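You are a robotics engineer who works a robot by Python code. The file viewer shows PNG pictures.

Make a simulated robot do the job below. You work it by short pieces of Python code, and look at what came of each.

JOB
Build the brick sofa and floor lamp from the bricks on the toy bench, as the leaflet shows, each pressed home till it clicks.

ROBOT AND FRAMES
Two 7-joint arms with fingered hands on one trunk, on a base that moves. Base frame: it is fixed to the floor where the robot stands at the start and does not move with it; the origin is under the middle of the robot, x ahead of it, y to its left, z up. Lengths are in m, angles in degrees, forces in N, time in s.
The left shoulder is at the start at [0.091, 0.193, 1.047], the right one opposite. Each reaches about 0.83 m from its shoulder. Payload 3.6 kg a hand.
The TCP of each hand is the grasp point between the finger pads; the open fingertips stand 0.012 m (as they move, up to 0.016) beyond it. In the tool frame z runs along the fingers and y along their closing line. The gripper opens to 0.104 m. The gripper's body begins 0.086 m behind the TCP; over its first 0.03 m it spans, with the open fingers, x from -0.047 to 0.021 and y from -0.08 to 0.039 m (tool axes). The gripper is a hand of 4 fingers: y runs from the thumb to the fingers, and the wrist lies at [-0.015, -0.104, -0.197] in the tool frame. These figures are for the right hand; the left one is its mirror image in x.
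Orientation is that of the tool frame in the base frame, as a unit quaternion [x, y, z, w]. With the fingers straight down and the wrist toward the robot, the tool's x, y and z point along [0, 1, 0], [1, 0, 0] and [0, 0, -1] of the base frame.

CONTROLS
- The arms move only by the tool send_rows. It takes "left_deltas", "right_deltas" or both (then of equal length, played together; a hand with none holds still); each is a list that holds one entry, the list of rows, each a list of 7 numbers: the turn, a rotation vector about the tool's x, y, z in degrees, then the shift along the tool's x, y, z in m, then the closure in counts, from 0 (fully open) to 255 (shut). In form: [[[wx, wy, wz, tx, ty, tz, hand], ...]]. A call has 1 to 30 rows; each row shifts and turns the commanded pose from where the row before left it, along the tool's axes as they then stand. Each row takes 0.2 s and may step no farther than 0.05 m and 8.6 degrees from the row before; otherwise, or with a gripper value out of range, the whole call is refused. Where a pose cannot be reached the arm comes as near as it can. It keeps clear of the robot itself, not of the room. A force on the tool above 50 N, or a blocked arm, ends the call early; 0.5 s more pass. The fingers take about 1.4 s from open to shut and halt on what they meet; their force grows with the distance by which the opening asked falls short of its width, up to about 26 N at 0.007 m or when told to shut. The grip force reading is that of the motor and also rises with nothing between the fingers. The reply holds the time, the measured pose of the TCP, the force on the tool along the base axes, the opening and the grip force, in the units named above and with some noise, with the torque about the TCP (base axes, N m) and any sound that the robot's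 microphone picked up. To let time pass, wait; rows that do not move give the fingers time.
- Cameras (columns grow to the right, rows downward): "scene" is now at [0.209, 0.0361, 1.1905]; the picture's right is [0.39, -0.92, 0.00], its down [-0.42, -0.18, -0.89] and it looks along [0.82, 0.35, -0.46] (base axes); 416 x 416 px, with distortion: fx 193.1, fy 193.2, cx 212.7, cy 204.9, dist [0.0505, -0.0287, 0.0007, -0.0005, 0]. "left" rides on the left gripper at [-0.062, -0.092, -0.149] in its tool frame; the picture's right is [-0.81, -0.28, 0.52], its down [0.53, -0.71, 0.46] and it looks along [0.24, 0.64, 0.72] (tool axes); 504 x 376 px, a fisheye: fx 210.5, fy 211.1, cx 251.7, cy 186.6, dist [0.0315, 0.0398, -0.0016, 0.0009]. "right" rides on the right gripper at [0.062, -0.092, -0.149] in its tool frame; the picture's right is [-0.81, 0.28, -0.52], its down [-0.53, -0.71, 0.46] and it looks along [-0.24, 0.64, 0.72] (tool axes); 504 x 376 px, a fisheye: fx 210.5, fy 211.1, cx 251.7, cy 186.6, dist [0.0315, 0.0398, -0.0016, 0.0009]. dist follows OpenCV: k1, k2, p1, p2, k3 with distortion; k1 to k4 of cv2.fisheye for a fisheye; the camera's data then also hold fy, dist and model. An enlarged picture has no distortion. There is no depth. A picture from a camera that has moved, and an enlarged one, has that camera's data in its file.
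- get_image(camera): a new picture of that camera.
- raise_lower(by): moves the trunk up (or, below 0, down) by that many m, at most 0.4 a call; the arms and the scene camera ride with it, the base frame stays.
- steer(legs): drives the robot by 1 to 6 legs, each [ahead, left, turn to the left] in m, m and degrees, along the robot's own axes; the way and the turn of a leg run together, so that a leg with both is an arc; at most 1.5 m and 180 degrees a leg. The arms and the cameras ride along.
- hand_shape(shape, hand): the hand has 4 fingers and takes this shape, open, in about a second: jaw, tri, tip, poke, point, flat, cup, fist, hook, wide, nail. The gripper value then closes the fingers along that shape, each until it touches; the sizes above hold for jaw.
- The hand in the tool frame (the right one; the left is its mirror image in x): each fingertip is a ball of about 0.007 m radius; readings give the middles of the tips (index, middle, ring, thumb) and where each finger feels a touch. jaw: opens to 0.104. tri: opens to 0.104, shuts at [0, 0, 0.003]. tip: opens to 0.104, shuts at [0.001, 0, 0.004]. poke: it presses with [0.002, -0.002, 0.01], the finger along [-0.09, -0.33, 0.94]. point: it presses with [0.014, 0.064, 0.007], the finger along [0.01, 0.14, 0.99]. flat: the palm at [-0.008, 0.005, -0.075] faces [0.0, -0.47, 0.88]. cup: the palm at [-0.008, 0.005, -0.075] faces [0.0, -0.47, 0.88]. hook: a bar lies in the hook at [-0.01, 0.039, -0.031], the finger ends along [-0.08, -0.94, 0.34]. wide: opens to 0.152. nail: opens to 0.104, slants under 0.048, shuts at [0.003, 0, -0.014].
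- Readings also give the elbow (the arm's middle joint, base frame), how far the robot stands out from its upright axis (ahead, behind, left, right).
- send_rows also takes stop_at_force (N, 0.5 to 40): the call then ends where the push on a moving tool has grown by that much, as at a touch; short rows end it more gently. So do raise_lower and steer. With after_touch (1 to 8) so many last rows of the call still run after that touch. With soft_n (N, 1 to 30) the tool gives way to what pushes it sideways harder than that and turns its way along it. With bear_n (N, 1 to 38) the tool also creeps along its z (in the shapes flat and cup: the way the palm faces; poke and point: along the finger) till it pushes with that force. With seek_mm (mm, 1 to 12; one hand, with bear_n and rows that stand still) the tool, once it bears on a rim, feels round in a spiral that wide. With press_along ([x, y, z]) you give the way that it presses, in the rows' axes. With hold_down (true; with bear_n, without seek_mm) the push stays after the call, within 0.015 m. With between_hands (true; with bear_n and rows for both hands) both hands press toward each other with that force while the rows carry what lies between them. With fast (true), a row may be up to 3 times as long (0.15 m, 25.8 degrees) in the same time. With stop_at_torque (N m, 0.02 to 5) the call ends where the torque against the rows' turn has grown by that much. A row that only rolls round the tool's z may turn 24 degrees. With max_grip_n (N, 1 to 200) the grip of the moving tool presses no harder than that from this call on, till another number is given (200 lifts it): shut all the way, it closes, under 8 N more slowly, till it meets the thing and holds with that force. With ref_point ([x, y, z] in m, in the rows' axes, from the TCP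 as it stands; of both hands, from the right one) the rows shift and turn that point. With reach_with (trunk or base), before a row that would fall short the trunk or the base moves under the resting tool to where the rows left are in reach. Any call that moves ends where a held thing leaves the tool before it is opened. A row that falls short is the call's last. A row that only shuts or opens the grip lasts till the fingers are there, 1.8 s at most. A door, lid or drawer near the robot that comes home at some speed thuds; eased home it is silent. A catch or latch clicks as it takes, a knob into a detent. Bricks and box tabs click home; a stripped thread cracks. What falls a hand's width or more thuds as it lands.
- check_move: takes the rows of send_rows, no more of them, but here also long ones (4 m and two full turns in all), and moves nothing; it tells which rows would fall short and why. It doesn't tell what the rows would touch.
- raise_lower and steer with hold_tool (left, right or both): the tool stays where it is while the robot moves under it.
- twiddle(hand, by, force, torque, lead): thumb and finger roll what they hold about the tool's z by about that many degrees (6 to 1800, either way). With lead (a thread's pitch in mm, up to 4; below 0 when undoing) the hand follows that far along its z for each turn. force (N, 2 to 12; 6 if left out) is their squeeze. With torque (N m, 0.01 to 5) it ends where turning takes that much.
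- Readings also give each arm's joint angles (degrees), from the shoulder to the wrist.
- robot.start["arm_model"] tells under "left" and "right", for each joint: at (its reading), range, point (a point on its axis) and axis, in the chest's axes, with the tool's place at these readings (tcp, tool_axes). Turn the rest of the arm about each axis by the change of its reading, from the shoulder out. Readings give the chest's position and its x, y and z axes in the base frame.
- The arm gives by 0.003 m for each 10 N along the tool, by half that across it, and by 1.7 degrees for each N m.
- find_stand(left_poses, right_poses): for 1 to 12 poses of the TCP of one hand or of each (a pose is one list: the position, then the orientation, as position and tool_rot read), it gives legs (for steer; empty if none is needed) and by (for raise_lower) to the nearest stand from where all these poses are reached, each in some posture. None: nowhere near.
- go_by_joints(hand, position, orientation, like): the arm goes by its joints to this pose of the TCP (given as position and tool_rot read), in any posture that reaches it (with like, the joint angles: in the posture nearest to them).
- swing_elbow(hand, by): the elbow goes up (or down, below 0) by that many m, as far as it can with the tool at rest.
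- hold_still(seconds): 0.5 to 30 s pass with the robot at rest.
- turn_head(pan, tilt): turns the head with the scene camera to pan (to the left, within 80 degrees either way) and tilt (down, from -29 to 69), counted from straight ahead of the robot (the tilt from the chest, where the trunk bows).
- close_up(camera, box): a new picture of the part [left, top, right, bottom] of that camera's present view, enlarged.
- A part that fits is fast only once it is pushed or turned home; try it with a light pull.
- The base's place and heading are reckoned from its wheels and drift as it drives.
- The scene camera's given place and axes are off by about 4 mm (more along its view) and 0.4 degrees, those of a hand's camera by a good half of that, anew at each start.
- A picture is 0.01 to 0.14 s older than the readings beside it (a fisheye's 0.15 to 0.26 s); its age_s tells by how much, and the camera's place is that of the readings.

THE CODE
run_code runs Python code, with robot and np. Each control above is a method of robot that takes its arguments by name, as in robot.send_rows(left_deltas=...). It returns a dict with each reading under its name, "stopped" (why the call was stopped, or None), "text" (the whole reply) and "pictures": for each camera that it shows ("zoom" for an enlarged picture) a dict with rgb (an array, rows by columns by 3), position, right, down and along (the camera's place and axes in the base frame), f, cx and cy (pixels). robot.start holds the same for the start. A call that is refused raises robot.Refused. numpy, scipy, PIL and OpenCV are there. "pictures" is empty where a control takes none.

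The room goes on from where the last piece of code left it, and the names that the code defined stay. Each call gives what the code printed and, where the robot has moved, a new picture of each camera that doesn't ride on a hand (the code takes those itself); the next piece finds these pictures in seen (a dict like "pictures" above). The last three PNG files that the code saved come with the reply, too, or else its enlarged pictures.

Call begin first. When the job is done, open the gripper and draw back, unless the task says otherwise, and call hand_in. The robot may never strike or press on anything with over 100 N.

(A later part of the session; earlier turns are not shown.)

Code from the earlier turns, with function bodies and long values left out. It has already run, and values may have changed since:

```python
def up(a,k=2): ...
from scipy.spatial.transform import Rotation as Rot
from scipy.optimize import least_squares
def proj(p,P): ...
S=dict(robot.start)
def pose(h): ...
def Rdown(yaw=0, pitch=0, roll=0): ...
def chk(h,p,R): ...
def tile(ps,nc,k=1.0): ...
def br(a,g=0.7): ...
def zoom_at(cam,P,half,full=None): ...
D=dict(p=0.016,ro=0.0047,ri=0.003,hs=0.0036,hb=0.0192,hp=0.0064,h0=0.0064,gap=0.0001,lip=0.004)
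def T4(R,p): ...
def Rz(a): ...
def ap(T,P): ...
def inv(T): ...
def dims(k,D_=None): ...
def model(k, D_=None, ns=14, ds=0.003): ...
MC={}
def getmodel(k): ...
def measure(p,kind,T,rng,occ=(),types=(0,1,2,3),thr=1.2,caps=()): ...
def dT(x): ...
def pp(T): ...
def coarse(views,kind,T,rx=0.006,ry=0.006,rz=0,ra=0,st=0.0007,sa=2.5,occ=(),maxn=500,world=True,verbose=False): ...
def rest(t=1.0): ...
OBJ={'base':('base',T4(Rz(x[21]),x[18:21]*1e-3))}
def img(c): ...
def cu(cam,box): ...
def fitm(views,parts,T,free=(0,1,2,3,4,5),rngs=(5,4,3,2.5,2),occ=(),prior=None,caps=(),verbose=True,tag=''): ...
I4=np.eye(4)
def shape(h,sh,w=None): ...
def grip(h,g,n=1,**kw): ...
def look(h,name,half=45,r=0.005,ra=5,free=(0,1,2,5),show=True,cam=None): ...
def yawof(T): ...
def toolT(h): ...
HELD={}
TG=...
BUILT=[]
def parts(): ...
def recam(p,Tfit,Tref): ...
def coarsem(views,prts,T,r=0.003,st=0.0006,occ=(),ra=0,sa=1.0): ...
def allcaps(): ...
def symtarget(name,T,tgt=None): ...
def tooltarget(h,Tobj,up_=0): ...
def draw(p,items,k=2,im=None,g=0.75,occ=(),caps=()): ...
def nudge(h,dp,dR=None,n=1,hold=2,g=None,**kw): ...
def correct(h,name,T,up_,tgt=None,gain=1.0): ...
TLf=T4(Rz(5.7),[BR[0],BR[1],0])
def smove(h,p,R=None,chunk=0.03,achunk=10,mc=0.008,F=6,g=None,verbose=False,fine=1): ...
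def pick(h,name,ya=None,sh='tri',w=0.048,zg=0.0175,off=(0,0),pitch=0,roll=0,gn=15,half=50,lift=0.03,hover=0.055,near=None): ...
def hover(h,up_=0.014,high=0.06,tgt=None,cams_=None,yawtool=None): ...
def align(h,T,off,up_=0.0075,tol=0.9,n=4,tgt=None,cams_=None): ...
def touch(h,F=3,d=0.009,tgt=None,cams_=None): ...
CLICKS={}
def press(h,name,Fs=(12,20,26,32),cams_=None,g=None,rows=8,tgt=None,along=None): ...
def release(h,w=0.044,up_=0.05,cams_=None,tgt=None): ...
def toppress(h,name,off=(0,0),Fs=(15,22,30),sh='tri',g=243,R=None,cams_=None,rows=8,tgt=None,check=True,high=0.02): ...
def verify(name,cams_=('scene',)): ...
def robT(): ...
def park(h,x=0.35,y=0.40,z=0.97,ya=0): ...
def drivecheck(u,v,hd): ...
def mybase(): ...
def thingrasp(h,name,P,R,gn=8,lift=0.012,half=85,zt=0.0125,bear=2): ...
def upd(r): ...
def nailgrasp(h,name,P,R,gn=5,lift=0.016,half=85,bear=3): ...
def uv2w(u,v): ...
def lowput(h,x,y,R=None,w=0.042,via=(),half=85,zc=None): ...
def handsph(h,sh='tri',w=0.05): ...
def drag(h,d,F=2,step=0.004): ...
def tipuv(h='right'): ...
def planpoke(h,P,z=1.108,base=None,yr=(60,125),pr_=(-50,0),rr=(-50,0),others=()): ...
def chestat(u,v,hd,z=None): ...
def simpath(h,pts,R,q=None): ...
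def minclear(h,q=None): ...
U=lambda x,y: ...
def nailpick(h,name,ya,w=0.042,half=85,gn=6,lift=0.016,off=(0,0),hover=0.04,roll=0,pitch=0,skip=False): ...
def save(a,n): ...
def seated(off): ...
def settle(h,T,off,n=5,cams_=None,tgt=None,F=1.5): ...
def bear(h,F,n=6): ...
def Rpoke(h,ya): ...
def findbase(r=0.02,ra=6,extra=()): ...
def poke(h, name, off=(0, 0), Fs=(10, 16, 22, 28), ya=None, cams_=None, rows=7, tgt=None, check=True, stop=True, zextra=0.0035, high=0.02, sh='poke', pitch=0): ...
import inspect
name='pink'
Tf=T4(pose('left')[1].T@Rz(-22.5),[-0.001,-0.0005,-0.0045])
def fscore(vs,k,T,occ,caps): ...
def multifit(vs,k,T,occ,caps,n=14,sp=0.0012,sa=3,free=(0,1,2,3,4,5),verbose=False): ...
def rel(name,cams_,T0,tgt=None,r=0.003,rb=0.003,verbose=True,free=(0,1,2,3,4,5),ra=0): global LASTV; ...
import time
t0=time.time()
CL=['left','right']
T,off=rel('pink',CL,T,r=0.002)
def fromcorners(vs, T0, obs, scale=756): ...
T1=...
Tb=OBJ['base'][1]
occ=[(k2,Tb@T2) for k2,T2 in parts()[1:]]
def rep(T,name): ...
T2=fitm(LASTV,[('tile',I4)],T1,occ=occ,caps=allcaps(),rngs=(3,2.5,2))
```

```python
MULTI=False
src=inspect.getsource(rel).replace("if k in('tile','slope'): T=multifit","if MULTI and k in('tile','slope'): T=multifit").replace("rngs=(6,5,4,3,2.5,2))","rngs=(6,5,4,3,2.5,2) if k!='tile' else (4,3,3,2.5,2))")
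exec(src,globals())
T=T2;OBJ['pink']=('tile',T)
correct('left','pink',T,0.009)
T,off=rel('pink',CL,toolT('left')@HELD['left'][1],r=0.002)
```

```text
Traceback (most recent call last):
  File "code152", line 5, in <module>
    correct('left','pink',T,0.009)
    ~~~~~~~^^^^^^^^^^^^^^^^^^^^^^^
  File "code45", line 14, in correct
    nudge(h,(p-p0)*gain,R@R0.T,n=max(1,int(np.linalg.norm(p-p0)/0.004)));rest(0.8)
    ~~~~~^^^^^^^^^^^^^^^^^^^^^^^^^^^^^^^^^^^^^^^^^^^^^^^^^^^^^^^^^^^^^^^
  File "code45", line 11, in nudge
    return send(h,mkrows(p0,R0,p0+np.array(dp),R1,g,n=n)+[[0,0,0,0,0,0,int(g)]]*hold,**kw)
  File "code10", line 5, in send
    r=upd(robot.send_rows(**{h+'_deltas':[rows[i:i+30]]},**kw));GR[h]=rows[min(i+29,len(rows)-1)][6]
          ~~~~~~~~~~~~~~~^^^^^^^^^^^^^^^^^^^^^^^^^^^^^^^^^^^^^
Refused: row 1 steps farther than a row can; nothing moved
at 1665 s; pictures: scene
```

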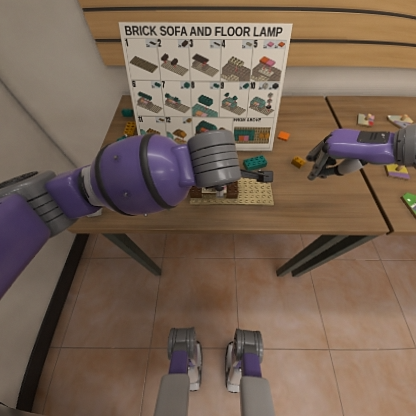

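```python
def correct(h,name,T,up_,tgt=None,gain=1.0):
    HELD[h]=(name,inv(toolT(h))@T);p,R=tooltarget(h,symtarget(name,T,tgt),up_);p0,R0=pose(h)
    an=np.degrees(Rot.from_matrix(R@R0.T).magnitude())
    nudge(h,(p-p0)*gain,R@R0.T,n=max(1,int(np.linalg.norm(p-p0)/0.004),int(np.ceil(an/2))));rest(0.8)
    print('  asked',((p-p0)*1e3).round(2),'got',((pose(h)[0]-p0)*1e3).round(2),'rot asked',np.degrees(Rot.from_matrix(R@R0.T).as_rotvec()).round(2),'got',np.degrees(Rot.from_matrix(pose(h)[1]@R0.T).as_rotvec()).round(2))
correct('left','pink',T,0.011)
T,off=rel('pink',CL,toolT('left')@HELD['left'][1],r=0.002)
```

```text
asked [ 0.81 -3.31 -2.27] got [ 0.3 -2.4 -2.4] rot asked [-10.24   1.7    1.18] got [-10.48   1.34   0.67]
  left n [210, 1184] med 0.23 inl 0.96 dx [ 0.15  0.11 -0.06 -0.02 -0.01 -0.08]
  right n [553, 1514] med 0.28 inl 0.95 dx [ 2.37 -1.28  1.84 -0.04 -0.01  0.04]
  pink n [98, 129] med 0.16 inl 0.97 dx [ 0.45 -0.47  0.61 -0.18  0.62  0.  ]
pink off(col,row,up) mm [-0.36  0.14 11.53] yaw -0.39 tilt [ 0.34 -0.21] | base p [617.5 209.6 759.4] yaw -83.55 tilt [-0.09  0.01]
at 1673 s; pictures: scene, rel.png
```

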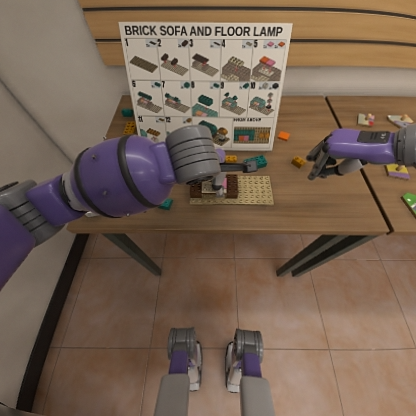

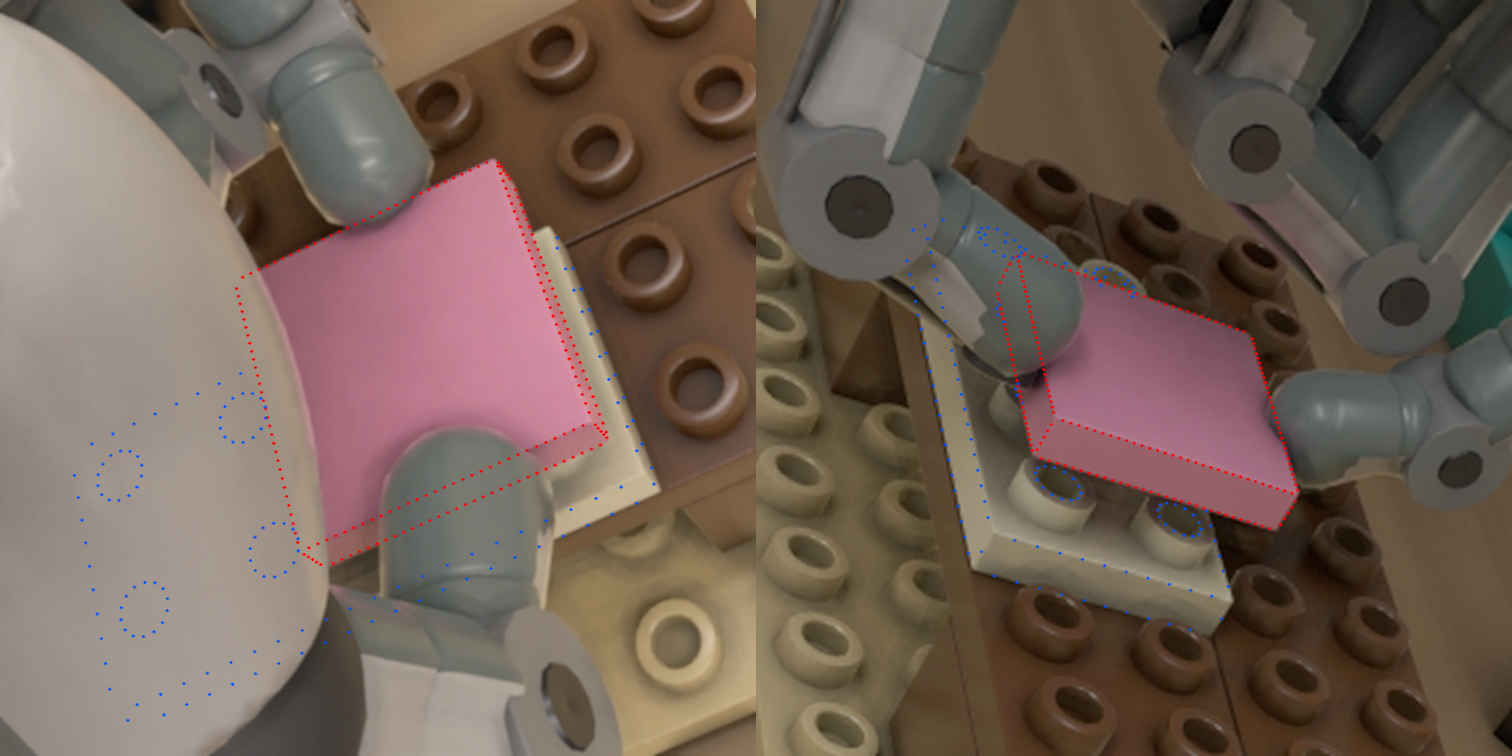

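```python
HELD['left']=('pink',inv(toolT('left'))@T)
T,off=touch('left',F=2,d=0.011,cams_=CL)
T,off=settle('left',T,off,n=2,cams_=CL,F=1.2)
print(S.get('left_touch'),S['left_grip_width'])
```

```text
touch True [-0.09, 0.1, -0.01] None
pink off(col,row,up) mm [ 1.7  -0.63  4.71] yaw 0.25 tilt [ 0.51 -0.72] | base p [618.7 211.1 760.4] yaw -83.41 tilt [-0.01 -0.04]
  slide [0.34 1.41 0.  ] turn -0.3 [0.3, -1.12, 2.23] None
pink off(col,row,up) mm [0.01 0.2  3.46] yaw -0.02 tilt [ 0.39 -0.86] | base p [616.6 211.7 759.4] yaw -83.46 tilt [-0.01 -0.05]
[[0.0021, 0.015, -0.0086], None, None, [0.0008, -0.0173, -0.0071]] 0.0263
at 1689 s; pictures: scene, rel.png
```

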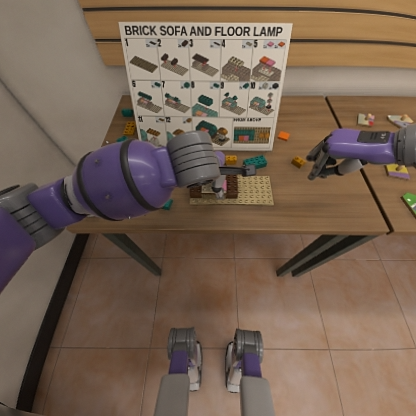

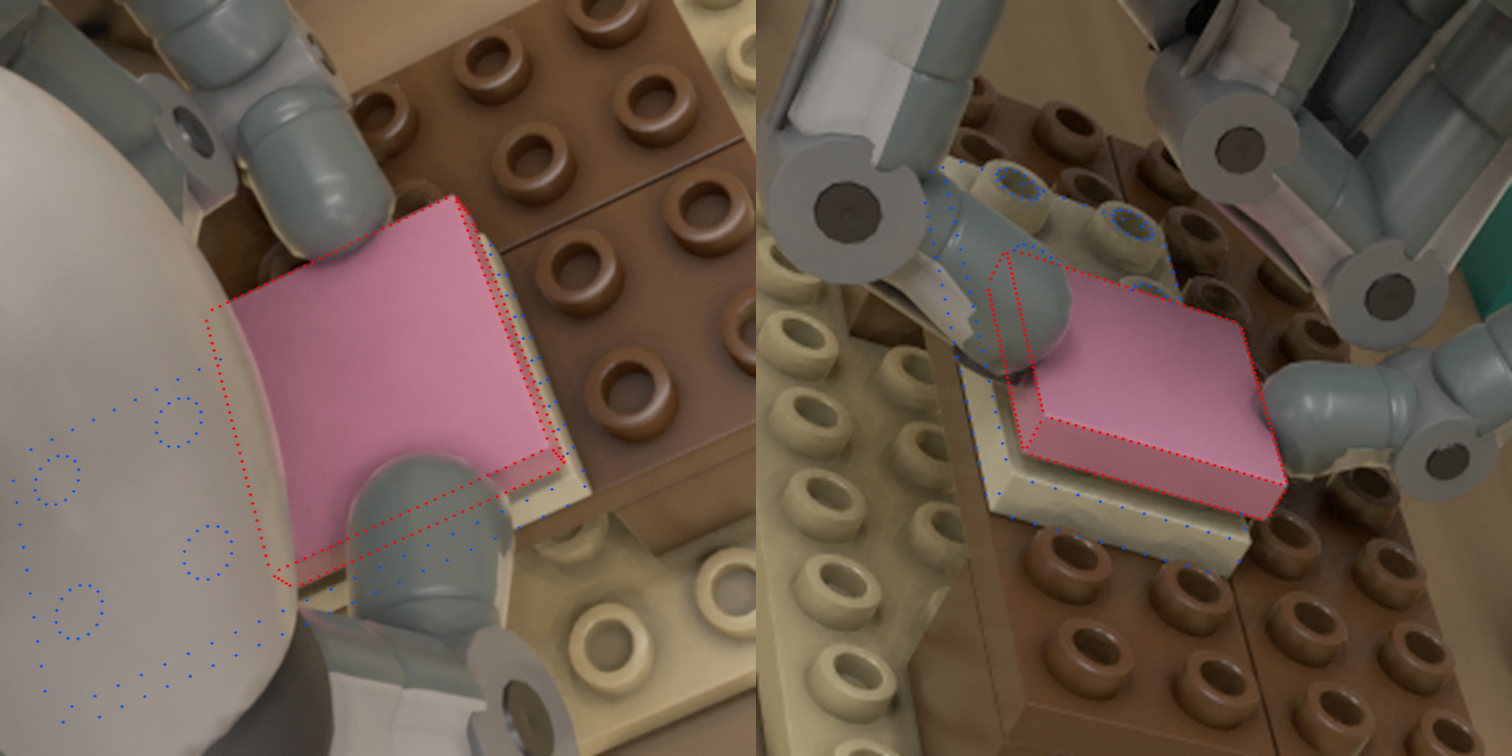

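```python
bear('left',0.5+0.5,3)
T,off=release('left',w=0.036,cams_=['left','right'])
if seated(off):
    shape('left','tip');grip('left',255,max_grip_n=200);rest(0.5);print(S['left_fingertips'])
```

```text
bear 1.0 dz 0.0 [0.24, -0.32, 1.29] None None 0.0264
None None
pink off(col,row,up) mm [-0.01  0.17  3.45] yaw -0.09 tilt [ 0.38 -1.08] | base p [617.3 212.3 759.9] yaw -83.72 tilt [-0.02  0.03]
[[-0.0019, 0.0011, 0.0031], [0.0088, -0.0036, -0.0537], [0.025, -0.0078, -0.0625], [0.0021, -0.0059, 0.0013]]
at 1709 s; pictures: scene, rel.png
```

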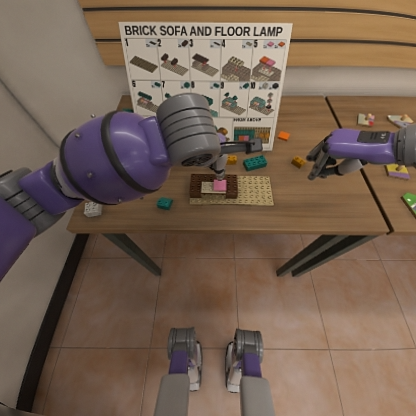

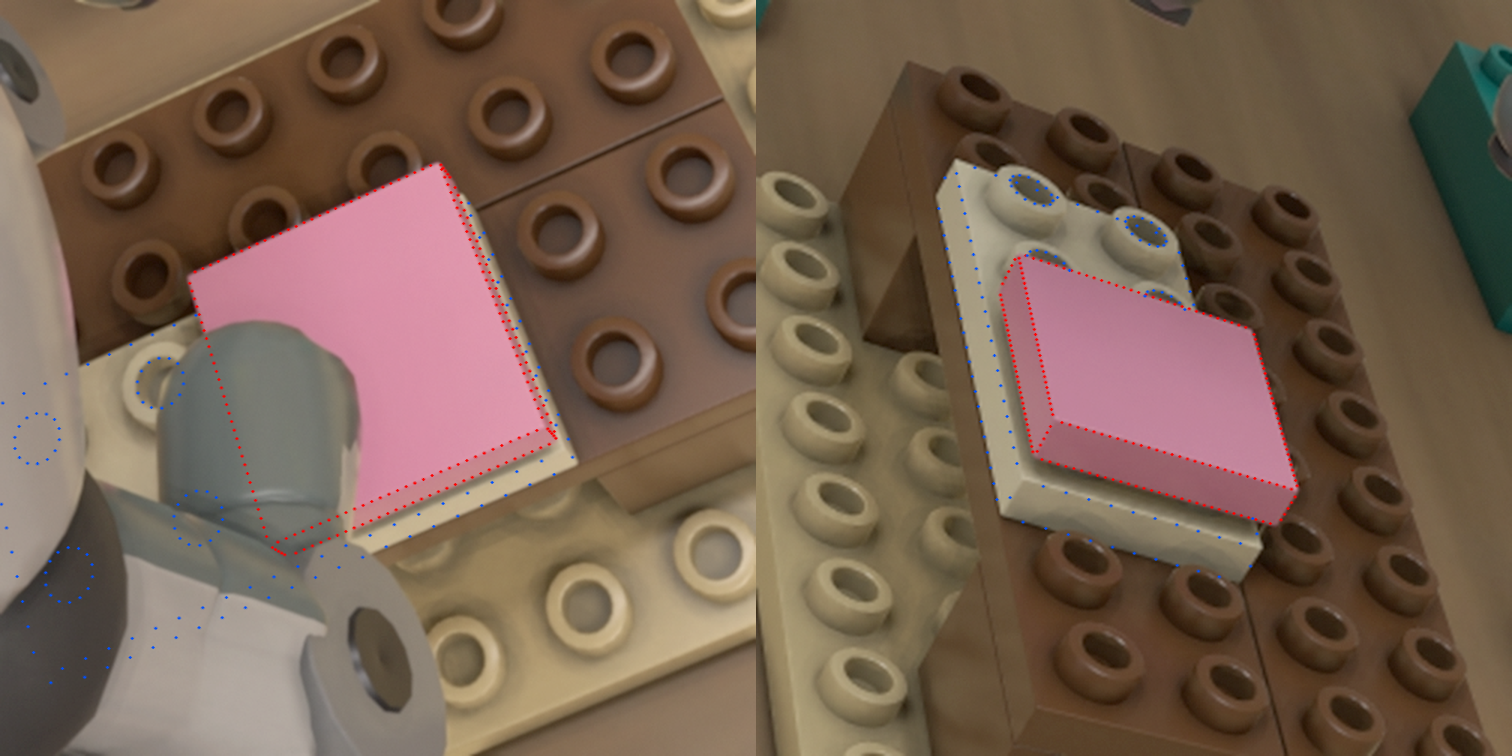

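```python
out=poke('left','pink',off=(0,0.001),sh='tip',ya=7,cams_=['left','right'],Fs=(7,12,17,22))
print(CLICKS,S['left_fingertips'])
```

```text
smove ok; least clearance 142 mm [  90.   22.  -70.  121.   28. -105.   78.]
  finger off [ 2.6 -2.7  0. ]
  finger off [-0.  -2.1  0. ]
  finger off [-2.1  1.2  0. ]
touch True [ 0.6 -2.7 -0.2] None
bear 7 dz -3.8 [0.12, 0.24, 5.64] None None 0.0001
     [None, None, None, [0.0021, 0.0003, -0.0019]]
bear 12 dz -4.8 [0.11, 0.01, 9.59] click None 0.0001
     [[-0.0046, -0.0081, -0.007], None, None, [0.0032, 0.0063, 0.0013]]
bear 4 dz 2.2 [1.3, -0.41, 5.79] None None 0.0001
  base moved [ 0.2 -0.8 -0.2] turned -0.1
pink off(col,row,up) mm [-0.01  0.11  0.07] yaw 0.17 tilt [ 0.36 -0.21] | base p [618.3 212.8 760.5] yaw -83.83 tilt [ 0.06 -0.03]
{'brownB': [('click', 22)], 'bplateA': [('click', 12)], 'bplateB': [('click', 22)], 'cream': [('click', 22)], 'pink': [('click', 12)]} [[-0.003, -0.0039, 0.0022], [0.0089, -0.003, -0.0472], [0.0256, -0.0068, -0.0544], [0.0077, -0.0006, 0.0015]]
at 1746 s; pictures: scene, base.png, rel.png
```

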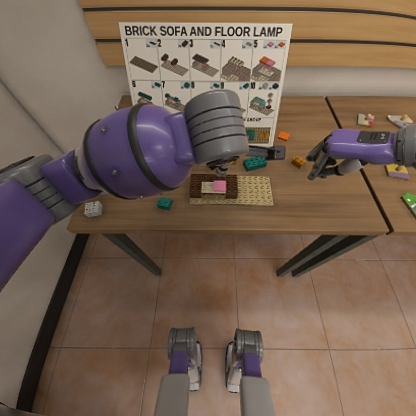

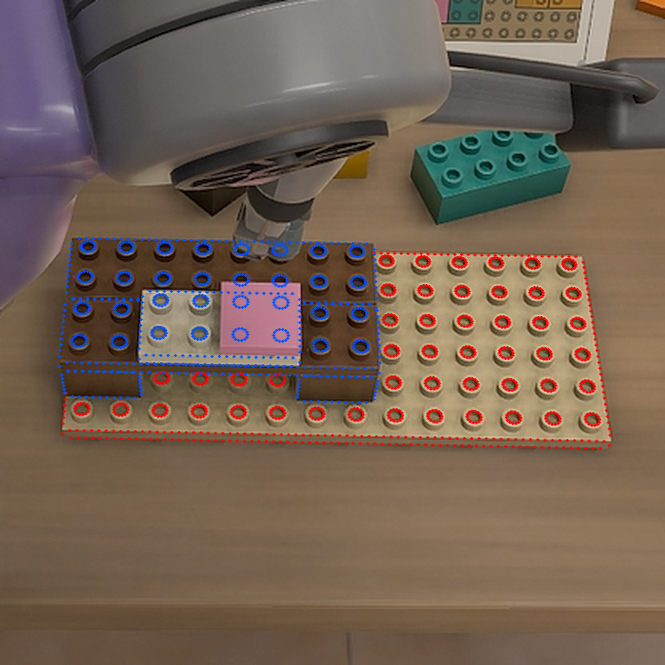

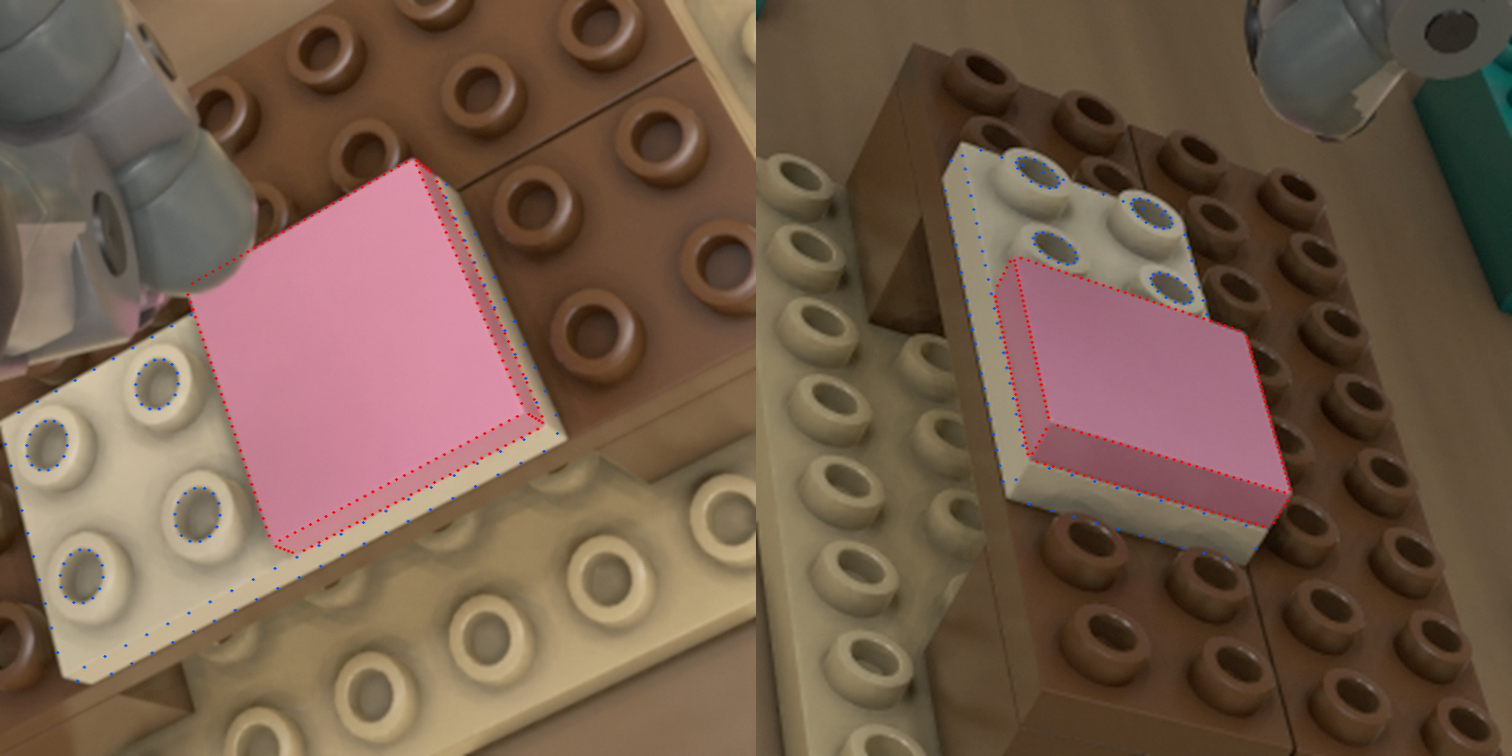

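```python
BUILT.append('pink')
smove('left',[0.57,0.48,0.875],Rdown(-55,-15),chunk=0.07,achunk=18,fine=0)
look('right','orange',22,cam='scene',r=0.008)
print('orange uv',ap(inv(TLf),OBJ['orange'][1][:3,3]),yawof(OBJ['orange'][1])-yawof(TLf));print(mybase())
```

```text
smove ok; least clearance 161 mm [ 82.  80. -58. 112. 117. -43. -48.]
coarse 1.00 0.0 [ 0.  0. -0.]
  orange n [165] med 0.07 inl 1.00 dx [-1.07 -0.01  0.87  0.09]
orange p [857.5  55.1 760.8] yaw -19.77 tilt [0. 0.]
orange uv [ 0.0675 -0.0472  0.7608] -26.066064595133344
(np.float64(-0.6446825358876833), np.float64(0.1702416514628339), np.float64(-0.39301097058822076))
at 1763 s; pictures: scene, look.png
```

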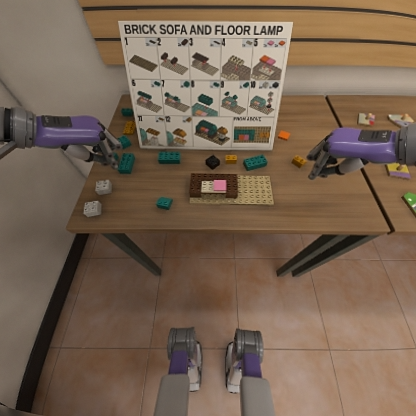

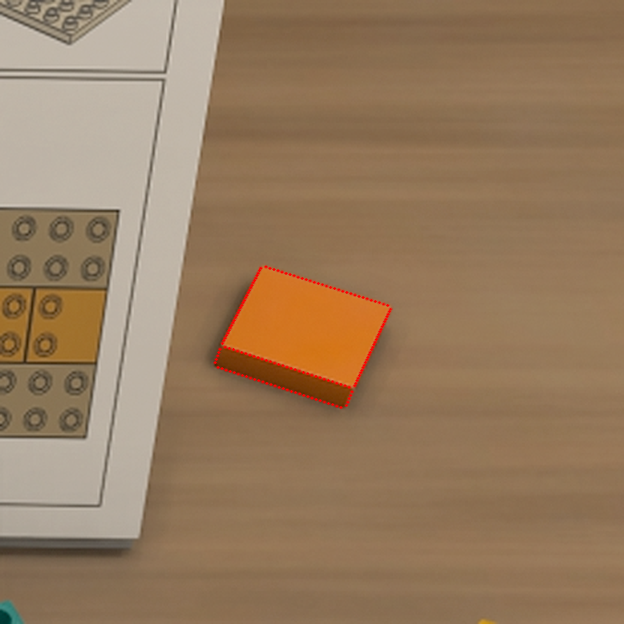

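```python
shape('right','nail',0.042)
T=OBJ['orange'][1]
for ya,pit,roll in((-20,0,0),(-20,-8,0),(-20,0,10),(-20,0,-10),(70,0,0)):
    R=Rdown(ya,pit,roll);pts=[ap(T,[0,0,z]) for z in(0.09,0.06,0.03,0.012)]
    print(ya,pit,roll,simpath('right',pts,R))
print(chk('right',ap(T,[0,0,0.05]),Rdown(-20)))
```

```text
-20 0 0 ({'board': (14.0, 15), 'wedge': (57.0, 43), 'wall': (176.0, 32), 'table': (1.0, 36)}, np.float64(0.0), array([101.,  27., -76.,  59.,  38., -66.,  66.]))
-20 -8 0 ({'board': (12.0, 23), 'wedge': (63.0, 43), 'wall': (180.0, 32), 'table': (-2.0, 29)}, np.float64(0.0), array([ 95.,  28., -70.,  67.,  23., -67.,  72.]))
-20 0 10 ({'board': (22.0, 24), 'wedge': (82.0, 43), 'wall': (178.0, 32), 'table': (1.0, 36)}, np.float64(0.0), array([ 96.,  32., -69.,  65.,  38., -60.,  68.]))
-20 0 -10 ({'board': (-2.0, 15), 'wedge': (35.0, 43), 'wall': (174.0, 32), 'table': (1.0, 36)}, np.float64(0.0), array([105.,  20., -83.,  51.,  39., -70.,  64.]))
70 0 0 ({'board': (-5.0, 32), 'wedge': (75.0, 32), 'wall': (187.0, 21), 'table': (4.0, 36)}, np.float64(0.0122), array([107.,  16., -64.,  11., 103., -66., -81.]))
every row is in reach
right fingertips at the last pose, as now bent (base frame): [[0.884, 0.047, 0.826], [0.85, 0.048, 0.859], [0.842, 0.034, 0.867], [0.83, 0.066, 0.827]]
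at 1769 s; pictures: scene
```

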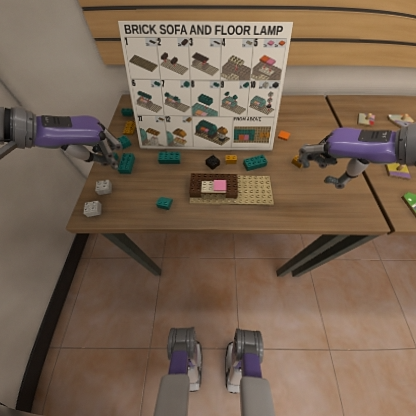

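```python
R=Rdown(-20,0,10)
smove('right',[0.72,0.01,0.85],R,chunk=0.06,achunk=16,fine=0)
smove('right',[0.857,0.02,0.83],R,chunk=0.04,fine=0,verbose=True)
smove('right',ap(T,[0,0,0.04]),R,chunk=0.02,fine=0,verbose=True);rest(0.8)
look('right','orange',50)
a=img('right');b=cu('scene',[230,60,350,180]);save(tile([br(up(a['rgb'],1.5)),up(b['rgb'],1.5)],2),'v.png')
```

```text
smove ok; least clearance 112 mm [ 89.  57. -61. 112.  40. -78.  80.]
   [ 90.  52. -61. 103.  40. -76.  76.] (0.0939, 'board', 36) [ 1.1 -1.6  1. ]
   [ 92.  48. -61.  93.  40. -73.  72.] (0.0812, 'board', 36) [-1.3  1.7 -1.2]
   [ 95.  43. -63.  82.  41. -70.  68.] (0.0681, 'board', 29) [-0.2 -0.5 -0.4]
   [ 98.  36. -62.  70.  41. -66.  62.] (0.0616, 'board', 27) [ 2.2 -1.6  2.4]
smove ok; least clearance 62 mm [ 98.  36. -62.  70.  41. -66.  62.]
   [ 97.  35. -63.  69.  40. -65.  63.] (0.0489, 'board', 27) [-1.9  1.3 -1.5]
   [ 96.  33. -63.  68.  38. -65.  64.] (0.0373, 'board', 27) [ 1.3 -0.7  0.2]
   [ 95.  32. -63.  68.  37. -65.  66.] (0.0233, 'board', 27) [0.5 0.6 0.1]
smove ok; least clearance 23 mm [ 95.  32. -63.  68.  37. -65.  66.]
coarse 0.76 0.0 [ 0.8  0.  -0. ]
  orange n [109] med 0.06 inl 1.00 dx [ 0.44 -0.25 -0.84 -0.23]
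orange p [858.6  54.4 760. ] yaw -20.01 tilt [0. 0.]
at 1805 s; pictures: scene, look.png, v.png
```

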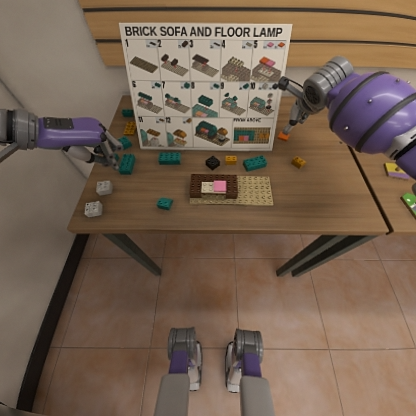

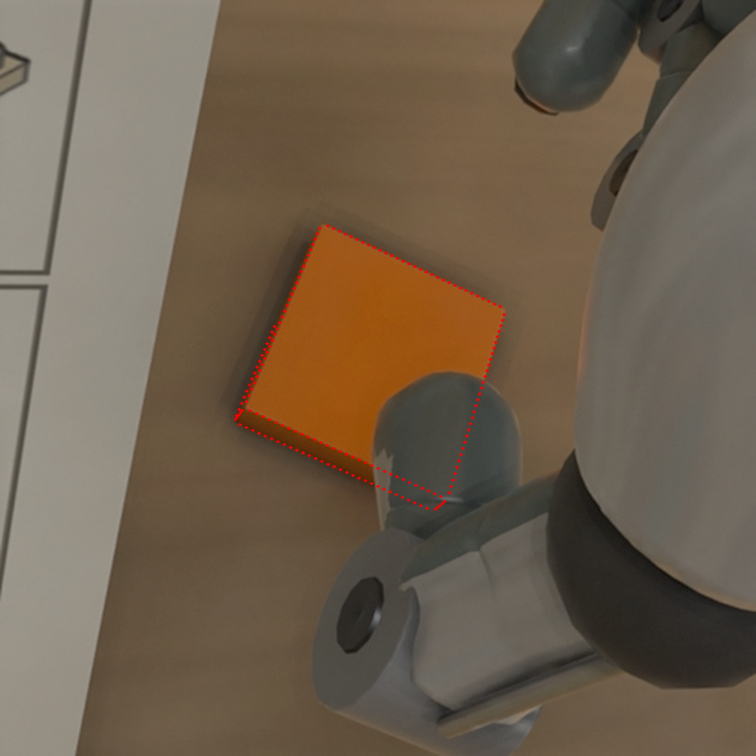

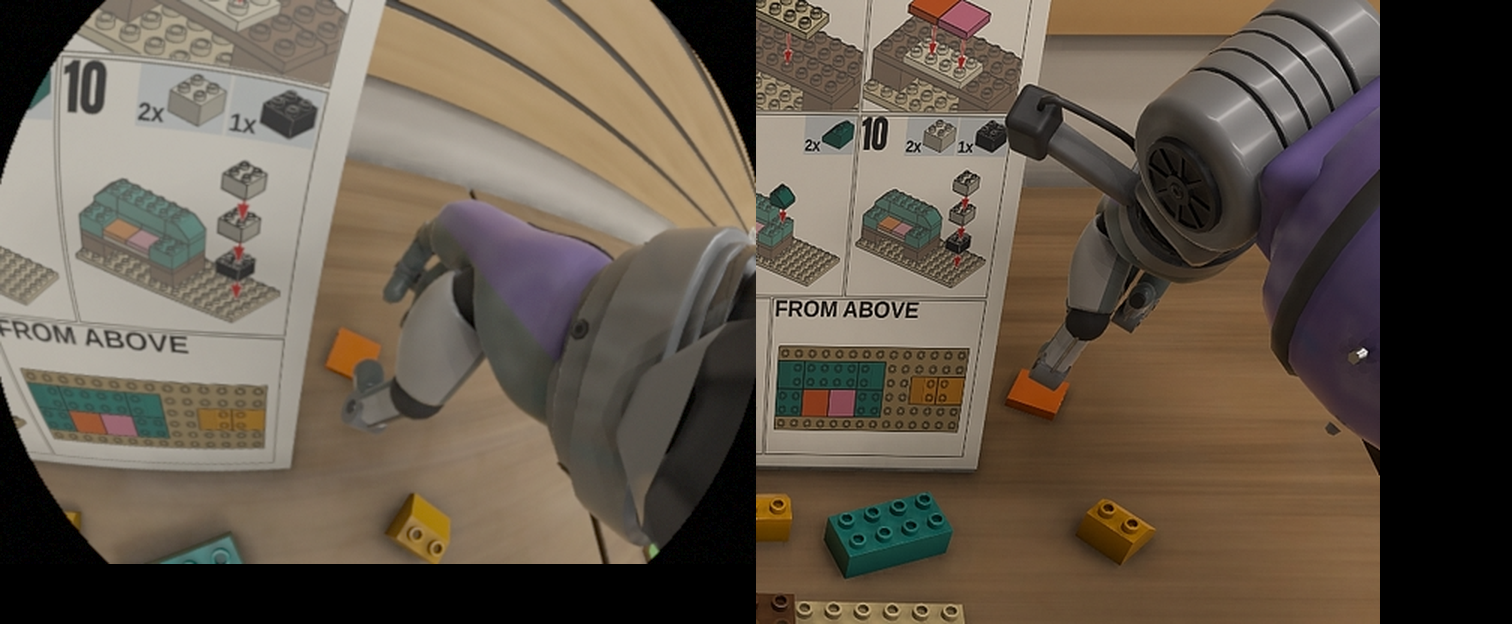

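```python
v=nailpick('right','orange',-20,w=0.042,half=50,roll=10,skip=True)
print(S['right_fingertips'])
```

```text
smove ok; least clearance 24 mm [ 95.  32. -63.  68.  37. -64.  66.]
coarse 0.75 0.0 [ 0.  0. -0.]
  orange n [110] med 0.07 inl 1.00 dx [-0.35  0.06  0.45  0.  ]
orange p [858.2  54.6 760.4] yaw -20.00 tilt [0. 0.]
smove ok; least clearance 21 mm [ 94.  30. -66.  62.  36. -59.  66.]
coarse 0.71 -0.0 [ 1.6  0.  -0. ]
  orange n [98] med 0.09 inl 0.97 dx [-0.37  0.4   0.57  0.3 ]
orange p [859.5  54.6 760.5] yaw -19.70 tilt [0. 0.]
  err [ 0.6  0.7 -8.1]
coarse 0.70 -0.0 [-0.8 -0.8 -0. ]
  orange n [96] med 0.13 inl 0.95 dx [-0.14  0.16  0.02 -0.11]
orange p [858.4  54.3 760.5] yaw -19.80 tilt [0. 0.]
  err [-2.4 -0.1 -8.9]
coarse 0.70 -0.0 [-0.8  0.  -0. ]
  orange n [95] med 0.09 inl 0.95 dx [ 0.4  -0.49 -0.03  0.07]
orange p [857.9  54.  760.5] yaw -19.74 tilt [0. 0.]
  err [-0.8 -0.4 -8.6]
touch True [None, None, None, [-0.0021, -0.023, -0.0071]]
[0.13, -0.26, 2.77] [[-0.0028, 0.0242, -0.0071], None, None, [-0.001, -0.0247, -0.0078]]
width 0.0266 force 6.5 [[0.0003, 0.0144, -0.0116], None, None, [0.0002, -0.0186, -0.0089]] ['stops so far: 3']
lifted: width 0.026 2.8 [[0.0001, 0.0148, -0.0103], None, None, [-0.0006, -0.0172, -0.0078]] ['stops so far: 3']
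coarse 0.49 2.5 [-4.  0.  0.]
  orange n [69] med 0.13 inl 0.93 dx [ 0.86 -0.29 -0.99 -3.37 -2.7  -0.62]
orange p [856.7  55.5 774.4] yaw -17.68 tilt [-1.5   3.94] in tool [-1.4 -3.7 -6.7]
[[0.0032, 0.0201, -0.0127], [-0.0096, -0.0026, -0.0539], [-0.025, -0.0047, -0.0621], [0.0019, -0.023, -0.0148]]
at 1835 s; pictures: scene, look.png
```

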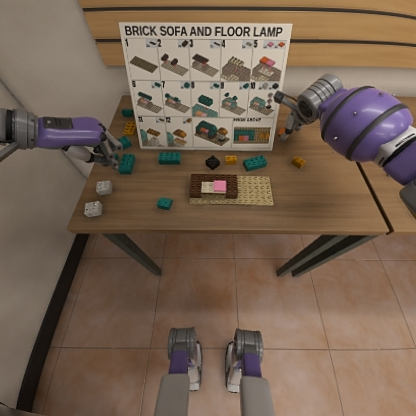

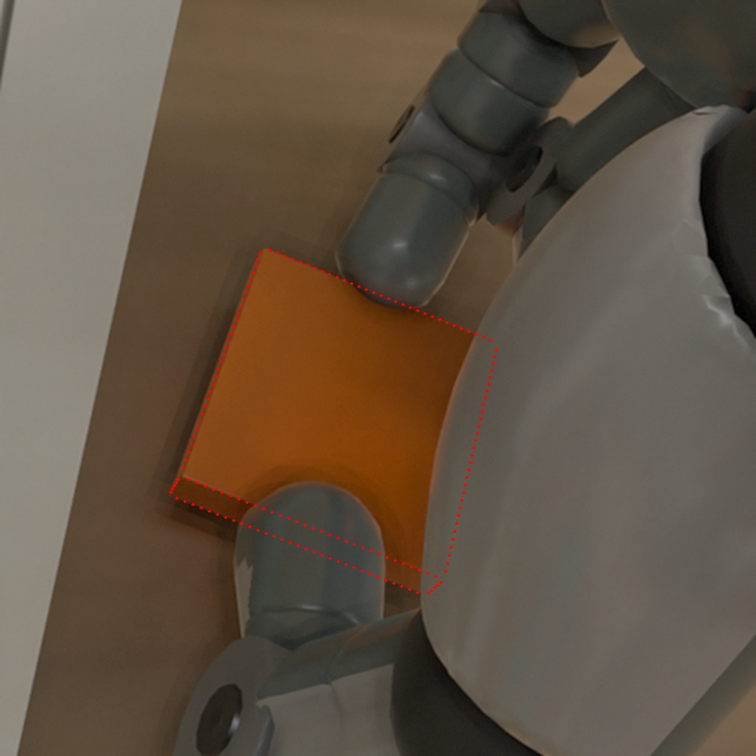

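```python
print(S['right_grasp_force'],S['right_grip_width'])
p0,R0=pose('right')
smove('right',p0+[0,-0.03,0.025],R0,fine=0)
smove('right',[0.76,0.02,0.84],R0,chunk=0.05,fine=0)
print(S['right_grasp_force'],S['right_grip_width'])
HELD['right']=('orange',T4(HELD['right'][1][:3,:3],[-0.0005,-0.0012,-0.0045]))
CR=['right','left']
tg=T4(np.eye(3),[-0.001,0,0])@TG['orange']
T,off=hover('right',up_=0.016,high=0.04,cams_=CR,tgt=tg)
print(S['right_grasp_force'],S['right_grip_width'])
```

```text
2.8 0.026
smove ok; least clearance 37 mm [ 94.  34. -63.  66.  39. -62.  62.]
smove ok; least clearance 59 mm [ 90.  50. -60. 101.  39. -76.  75.]
2.8 0.0264
smove ok; least clearance 66 mm [ 90.  25. -72. 120.  31. -92.  87.]
smove ok; least clearance 130 mm [ 87.  25. -73. 117.  28. -88.  86.]
  right n [231, 897] med 0.25 inl 0.93 dx [-0.2   0.27 -0.26  0.06  0.03  0.08]
  left n [576, 1136] med 0.57 inl 0.80 dx [-0.96 -0.29  0.38 -0.09  0.23 -0.01]
  orange n [69, 120] med 0.32 inl 0.87 dx [-0.25 -0.12  0.85 -2.9  -1.18 -1.13]
orange off(col,row,up) mm [-1.56  1.95 16.28] yaw -0.90 tilt [-2.94 -0.96] | base p [615.3 211.3 760.2] yaw -83.74 tilt [ 0.   -0.06]
3.2 0.0264
at 1874 s; pictures: scene, rel.png
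```

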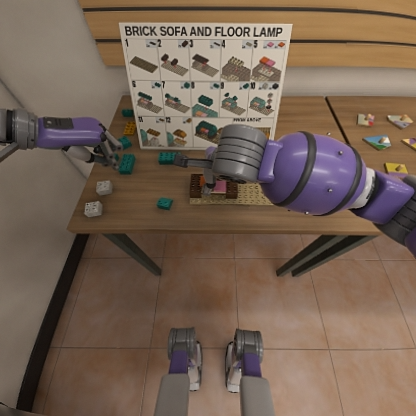

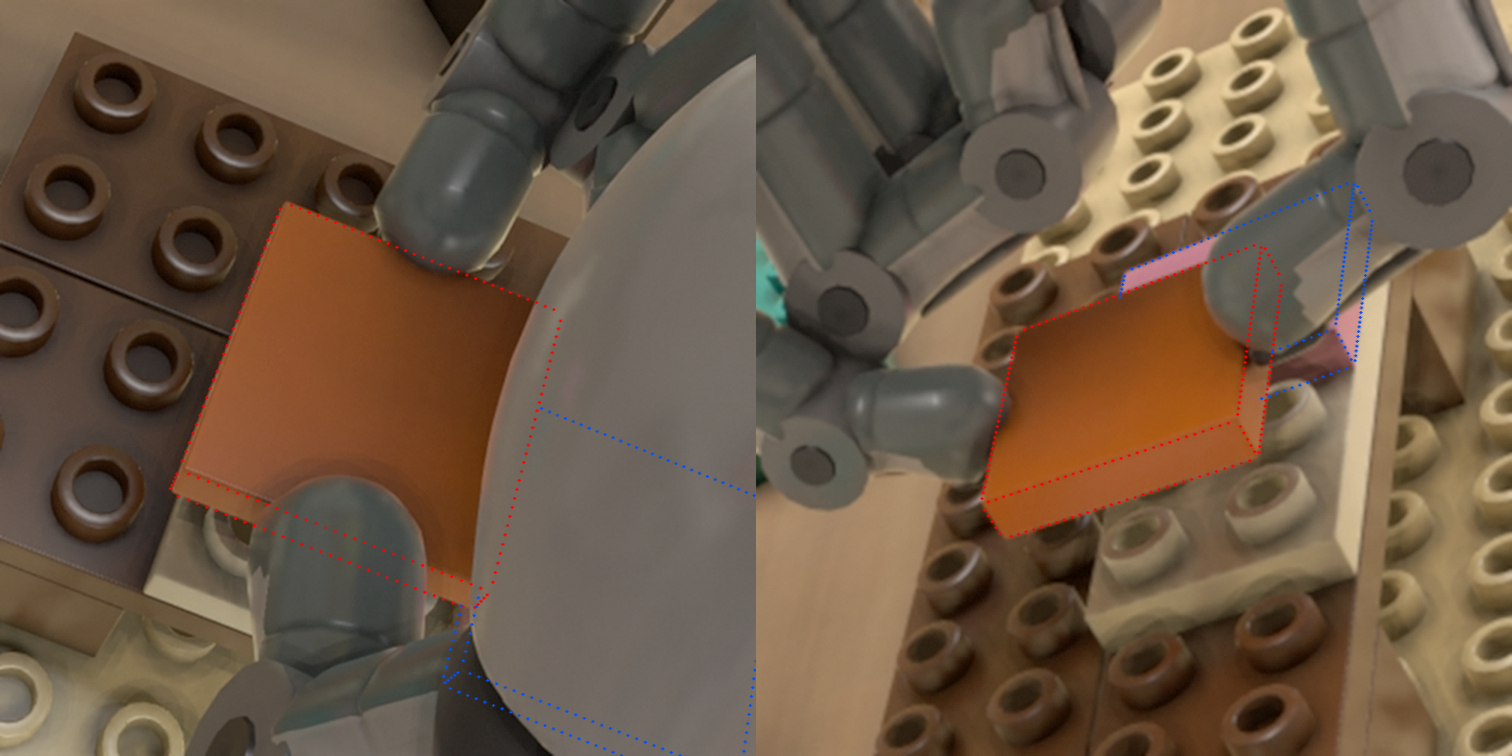

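```python
T,off=align('right',T,off,up_=0.0095,tol=0.7,cams_=CR,tgt=tg,n=3)
```

```text
asked [-1.93 -1.43 -6.73] got [-3.7 -2.4 -6.7] rot asked [2.81 1.3  0.93] got [2.85 1.39 0.9 ]
orange off(col,row,up) mm [ 0.44 -0.24  9.73] yaw 0.08 tilt [0.22 0.45] | base p [617.2 211.1 759.3] yaw -83.76 tilt [-0.01 -0.1 ]
at 1881 s; pictures: scene, rel.png
```

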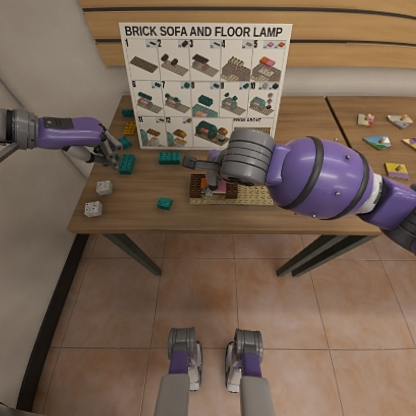

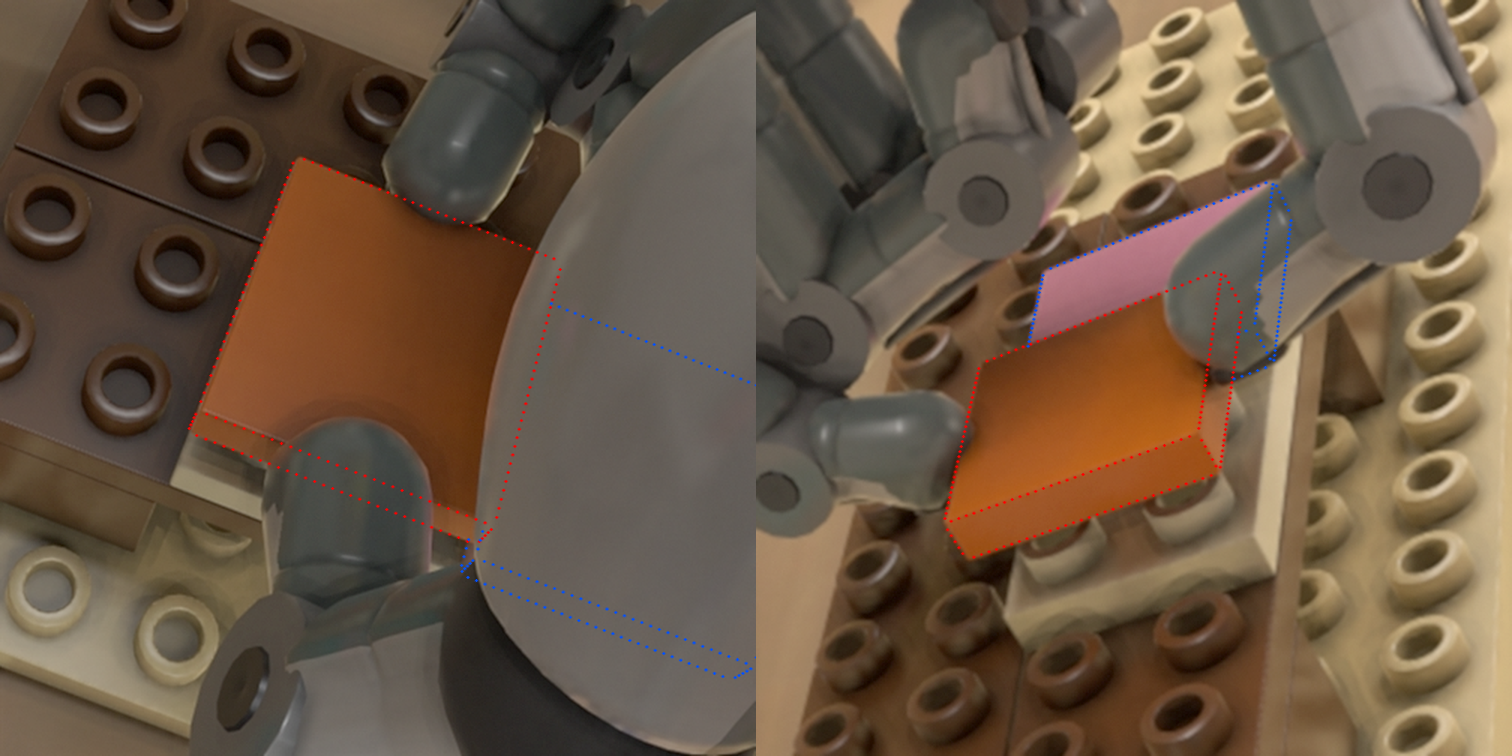

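```python
nudge('right',OBJ['base'][1][:3,0]*-0.0005,hold=1)
T,off=touch('right',F=2,d=0.009,cams_=CR)
if off[2]<5.2: T,off=settle('right',T,off,n=2,cams_=CR,F=1.2)
print(S.get('right_touch'),S['right_grip_width'])
```

```text
touch True [-0.05, -0.06, -0.07] None
orange off(col,row,up) mm [-0.57 -0.95  4.15] yaw 0.05 tilt [-0.89 -0.62] | base p [615.3 211.4 758.3] yaw -83.78 tilt [-0.07 -0.15]
  slide [ 0.81 -0.37  0.  ] turn -0.0 [0.09, 0.23, 1.37] None
orange off(col,row,up) mm [-1.73 -0.01  3.88] yaw -0.19 tilt [-2.37 -0.23] | base p [616.6 210.8 759. ] yaw -83.68 tilt [0.63 0.01]
  slide [ 0.12 -1.37  0.  ] turn 0.2 [-0.55, 0.67, 2.89] None
orange off(col,row,up) mm [-0.51 -0.09  3.5 ] yaw 0.07 tilt [ 0.66 -0.49] | base p [616.1 210.9 759.9] yaw -83.73 tilt [ 0.06 -0.15]
[[-0.0007, 0.0147, -0.0087], None, None, [-0.0008, -0.0166, -0.0078]] 0.0256
at 1905 s; pictures: scene, rel.png
```

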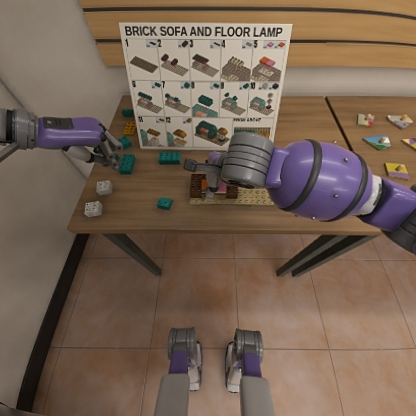

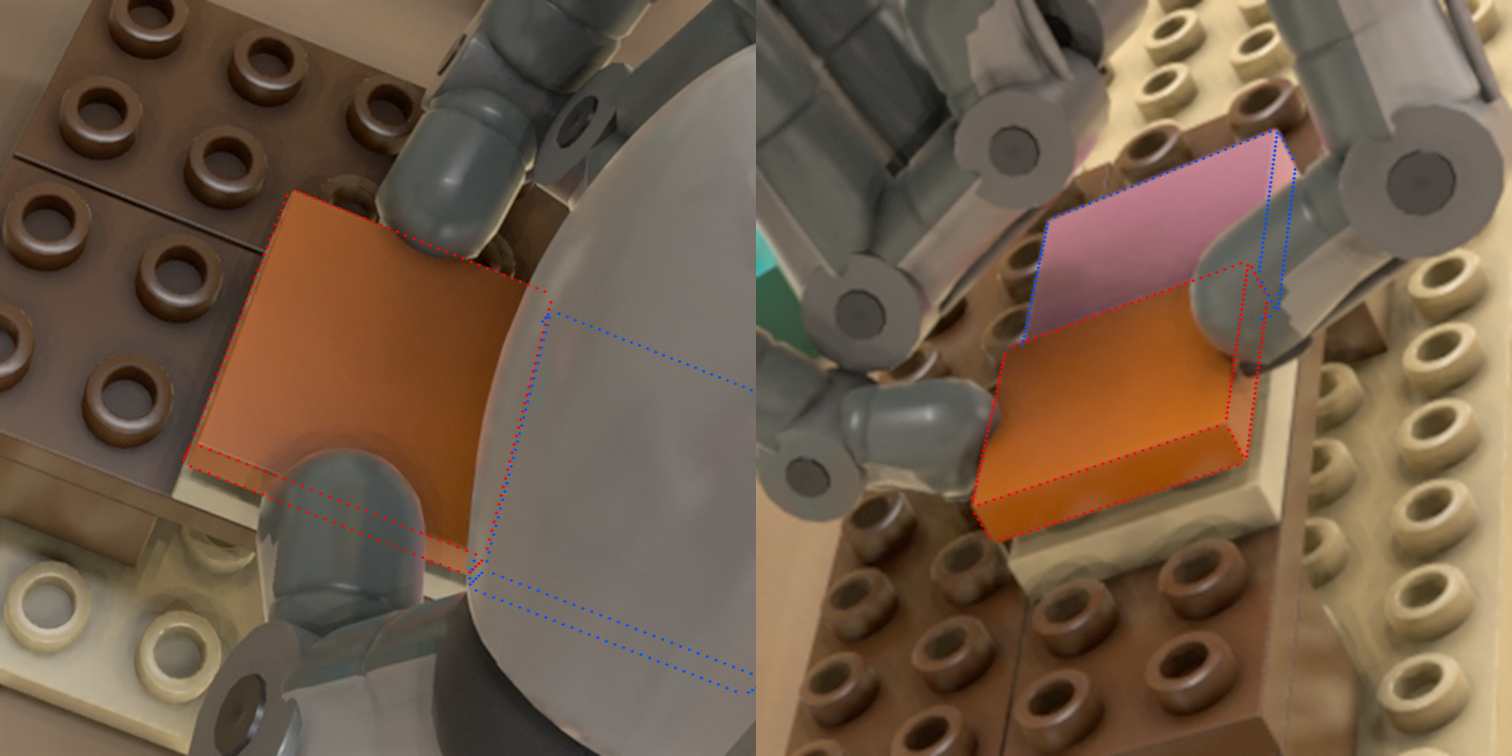

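```python
bear('right',1,4)
T,off=release('right',w=0.036,cams_=['right','left','scene'])
```

```text
bear 1 dz -1.1 [-0.47, 0.22, 1.37] None None 0.0255
None None
orange off(col,row,up) mm [-0.19  0.07  3.33] yaw 0.24 tilt [ 0.61 -0.59] | base p [617.5 210.5 760.5] yaw -83.52 tilt [ 0.09 -0.12]
at 1921 s; pictures: scene, rel.png
```

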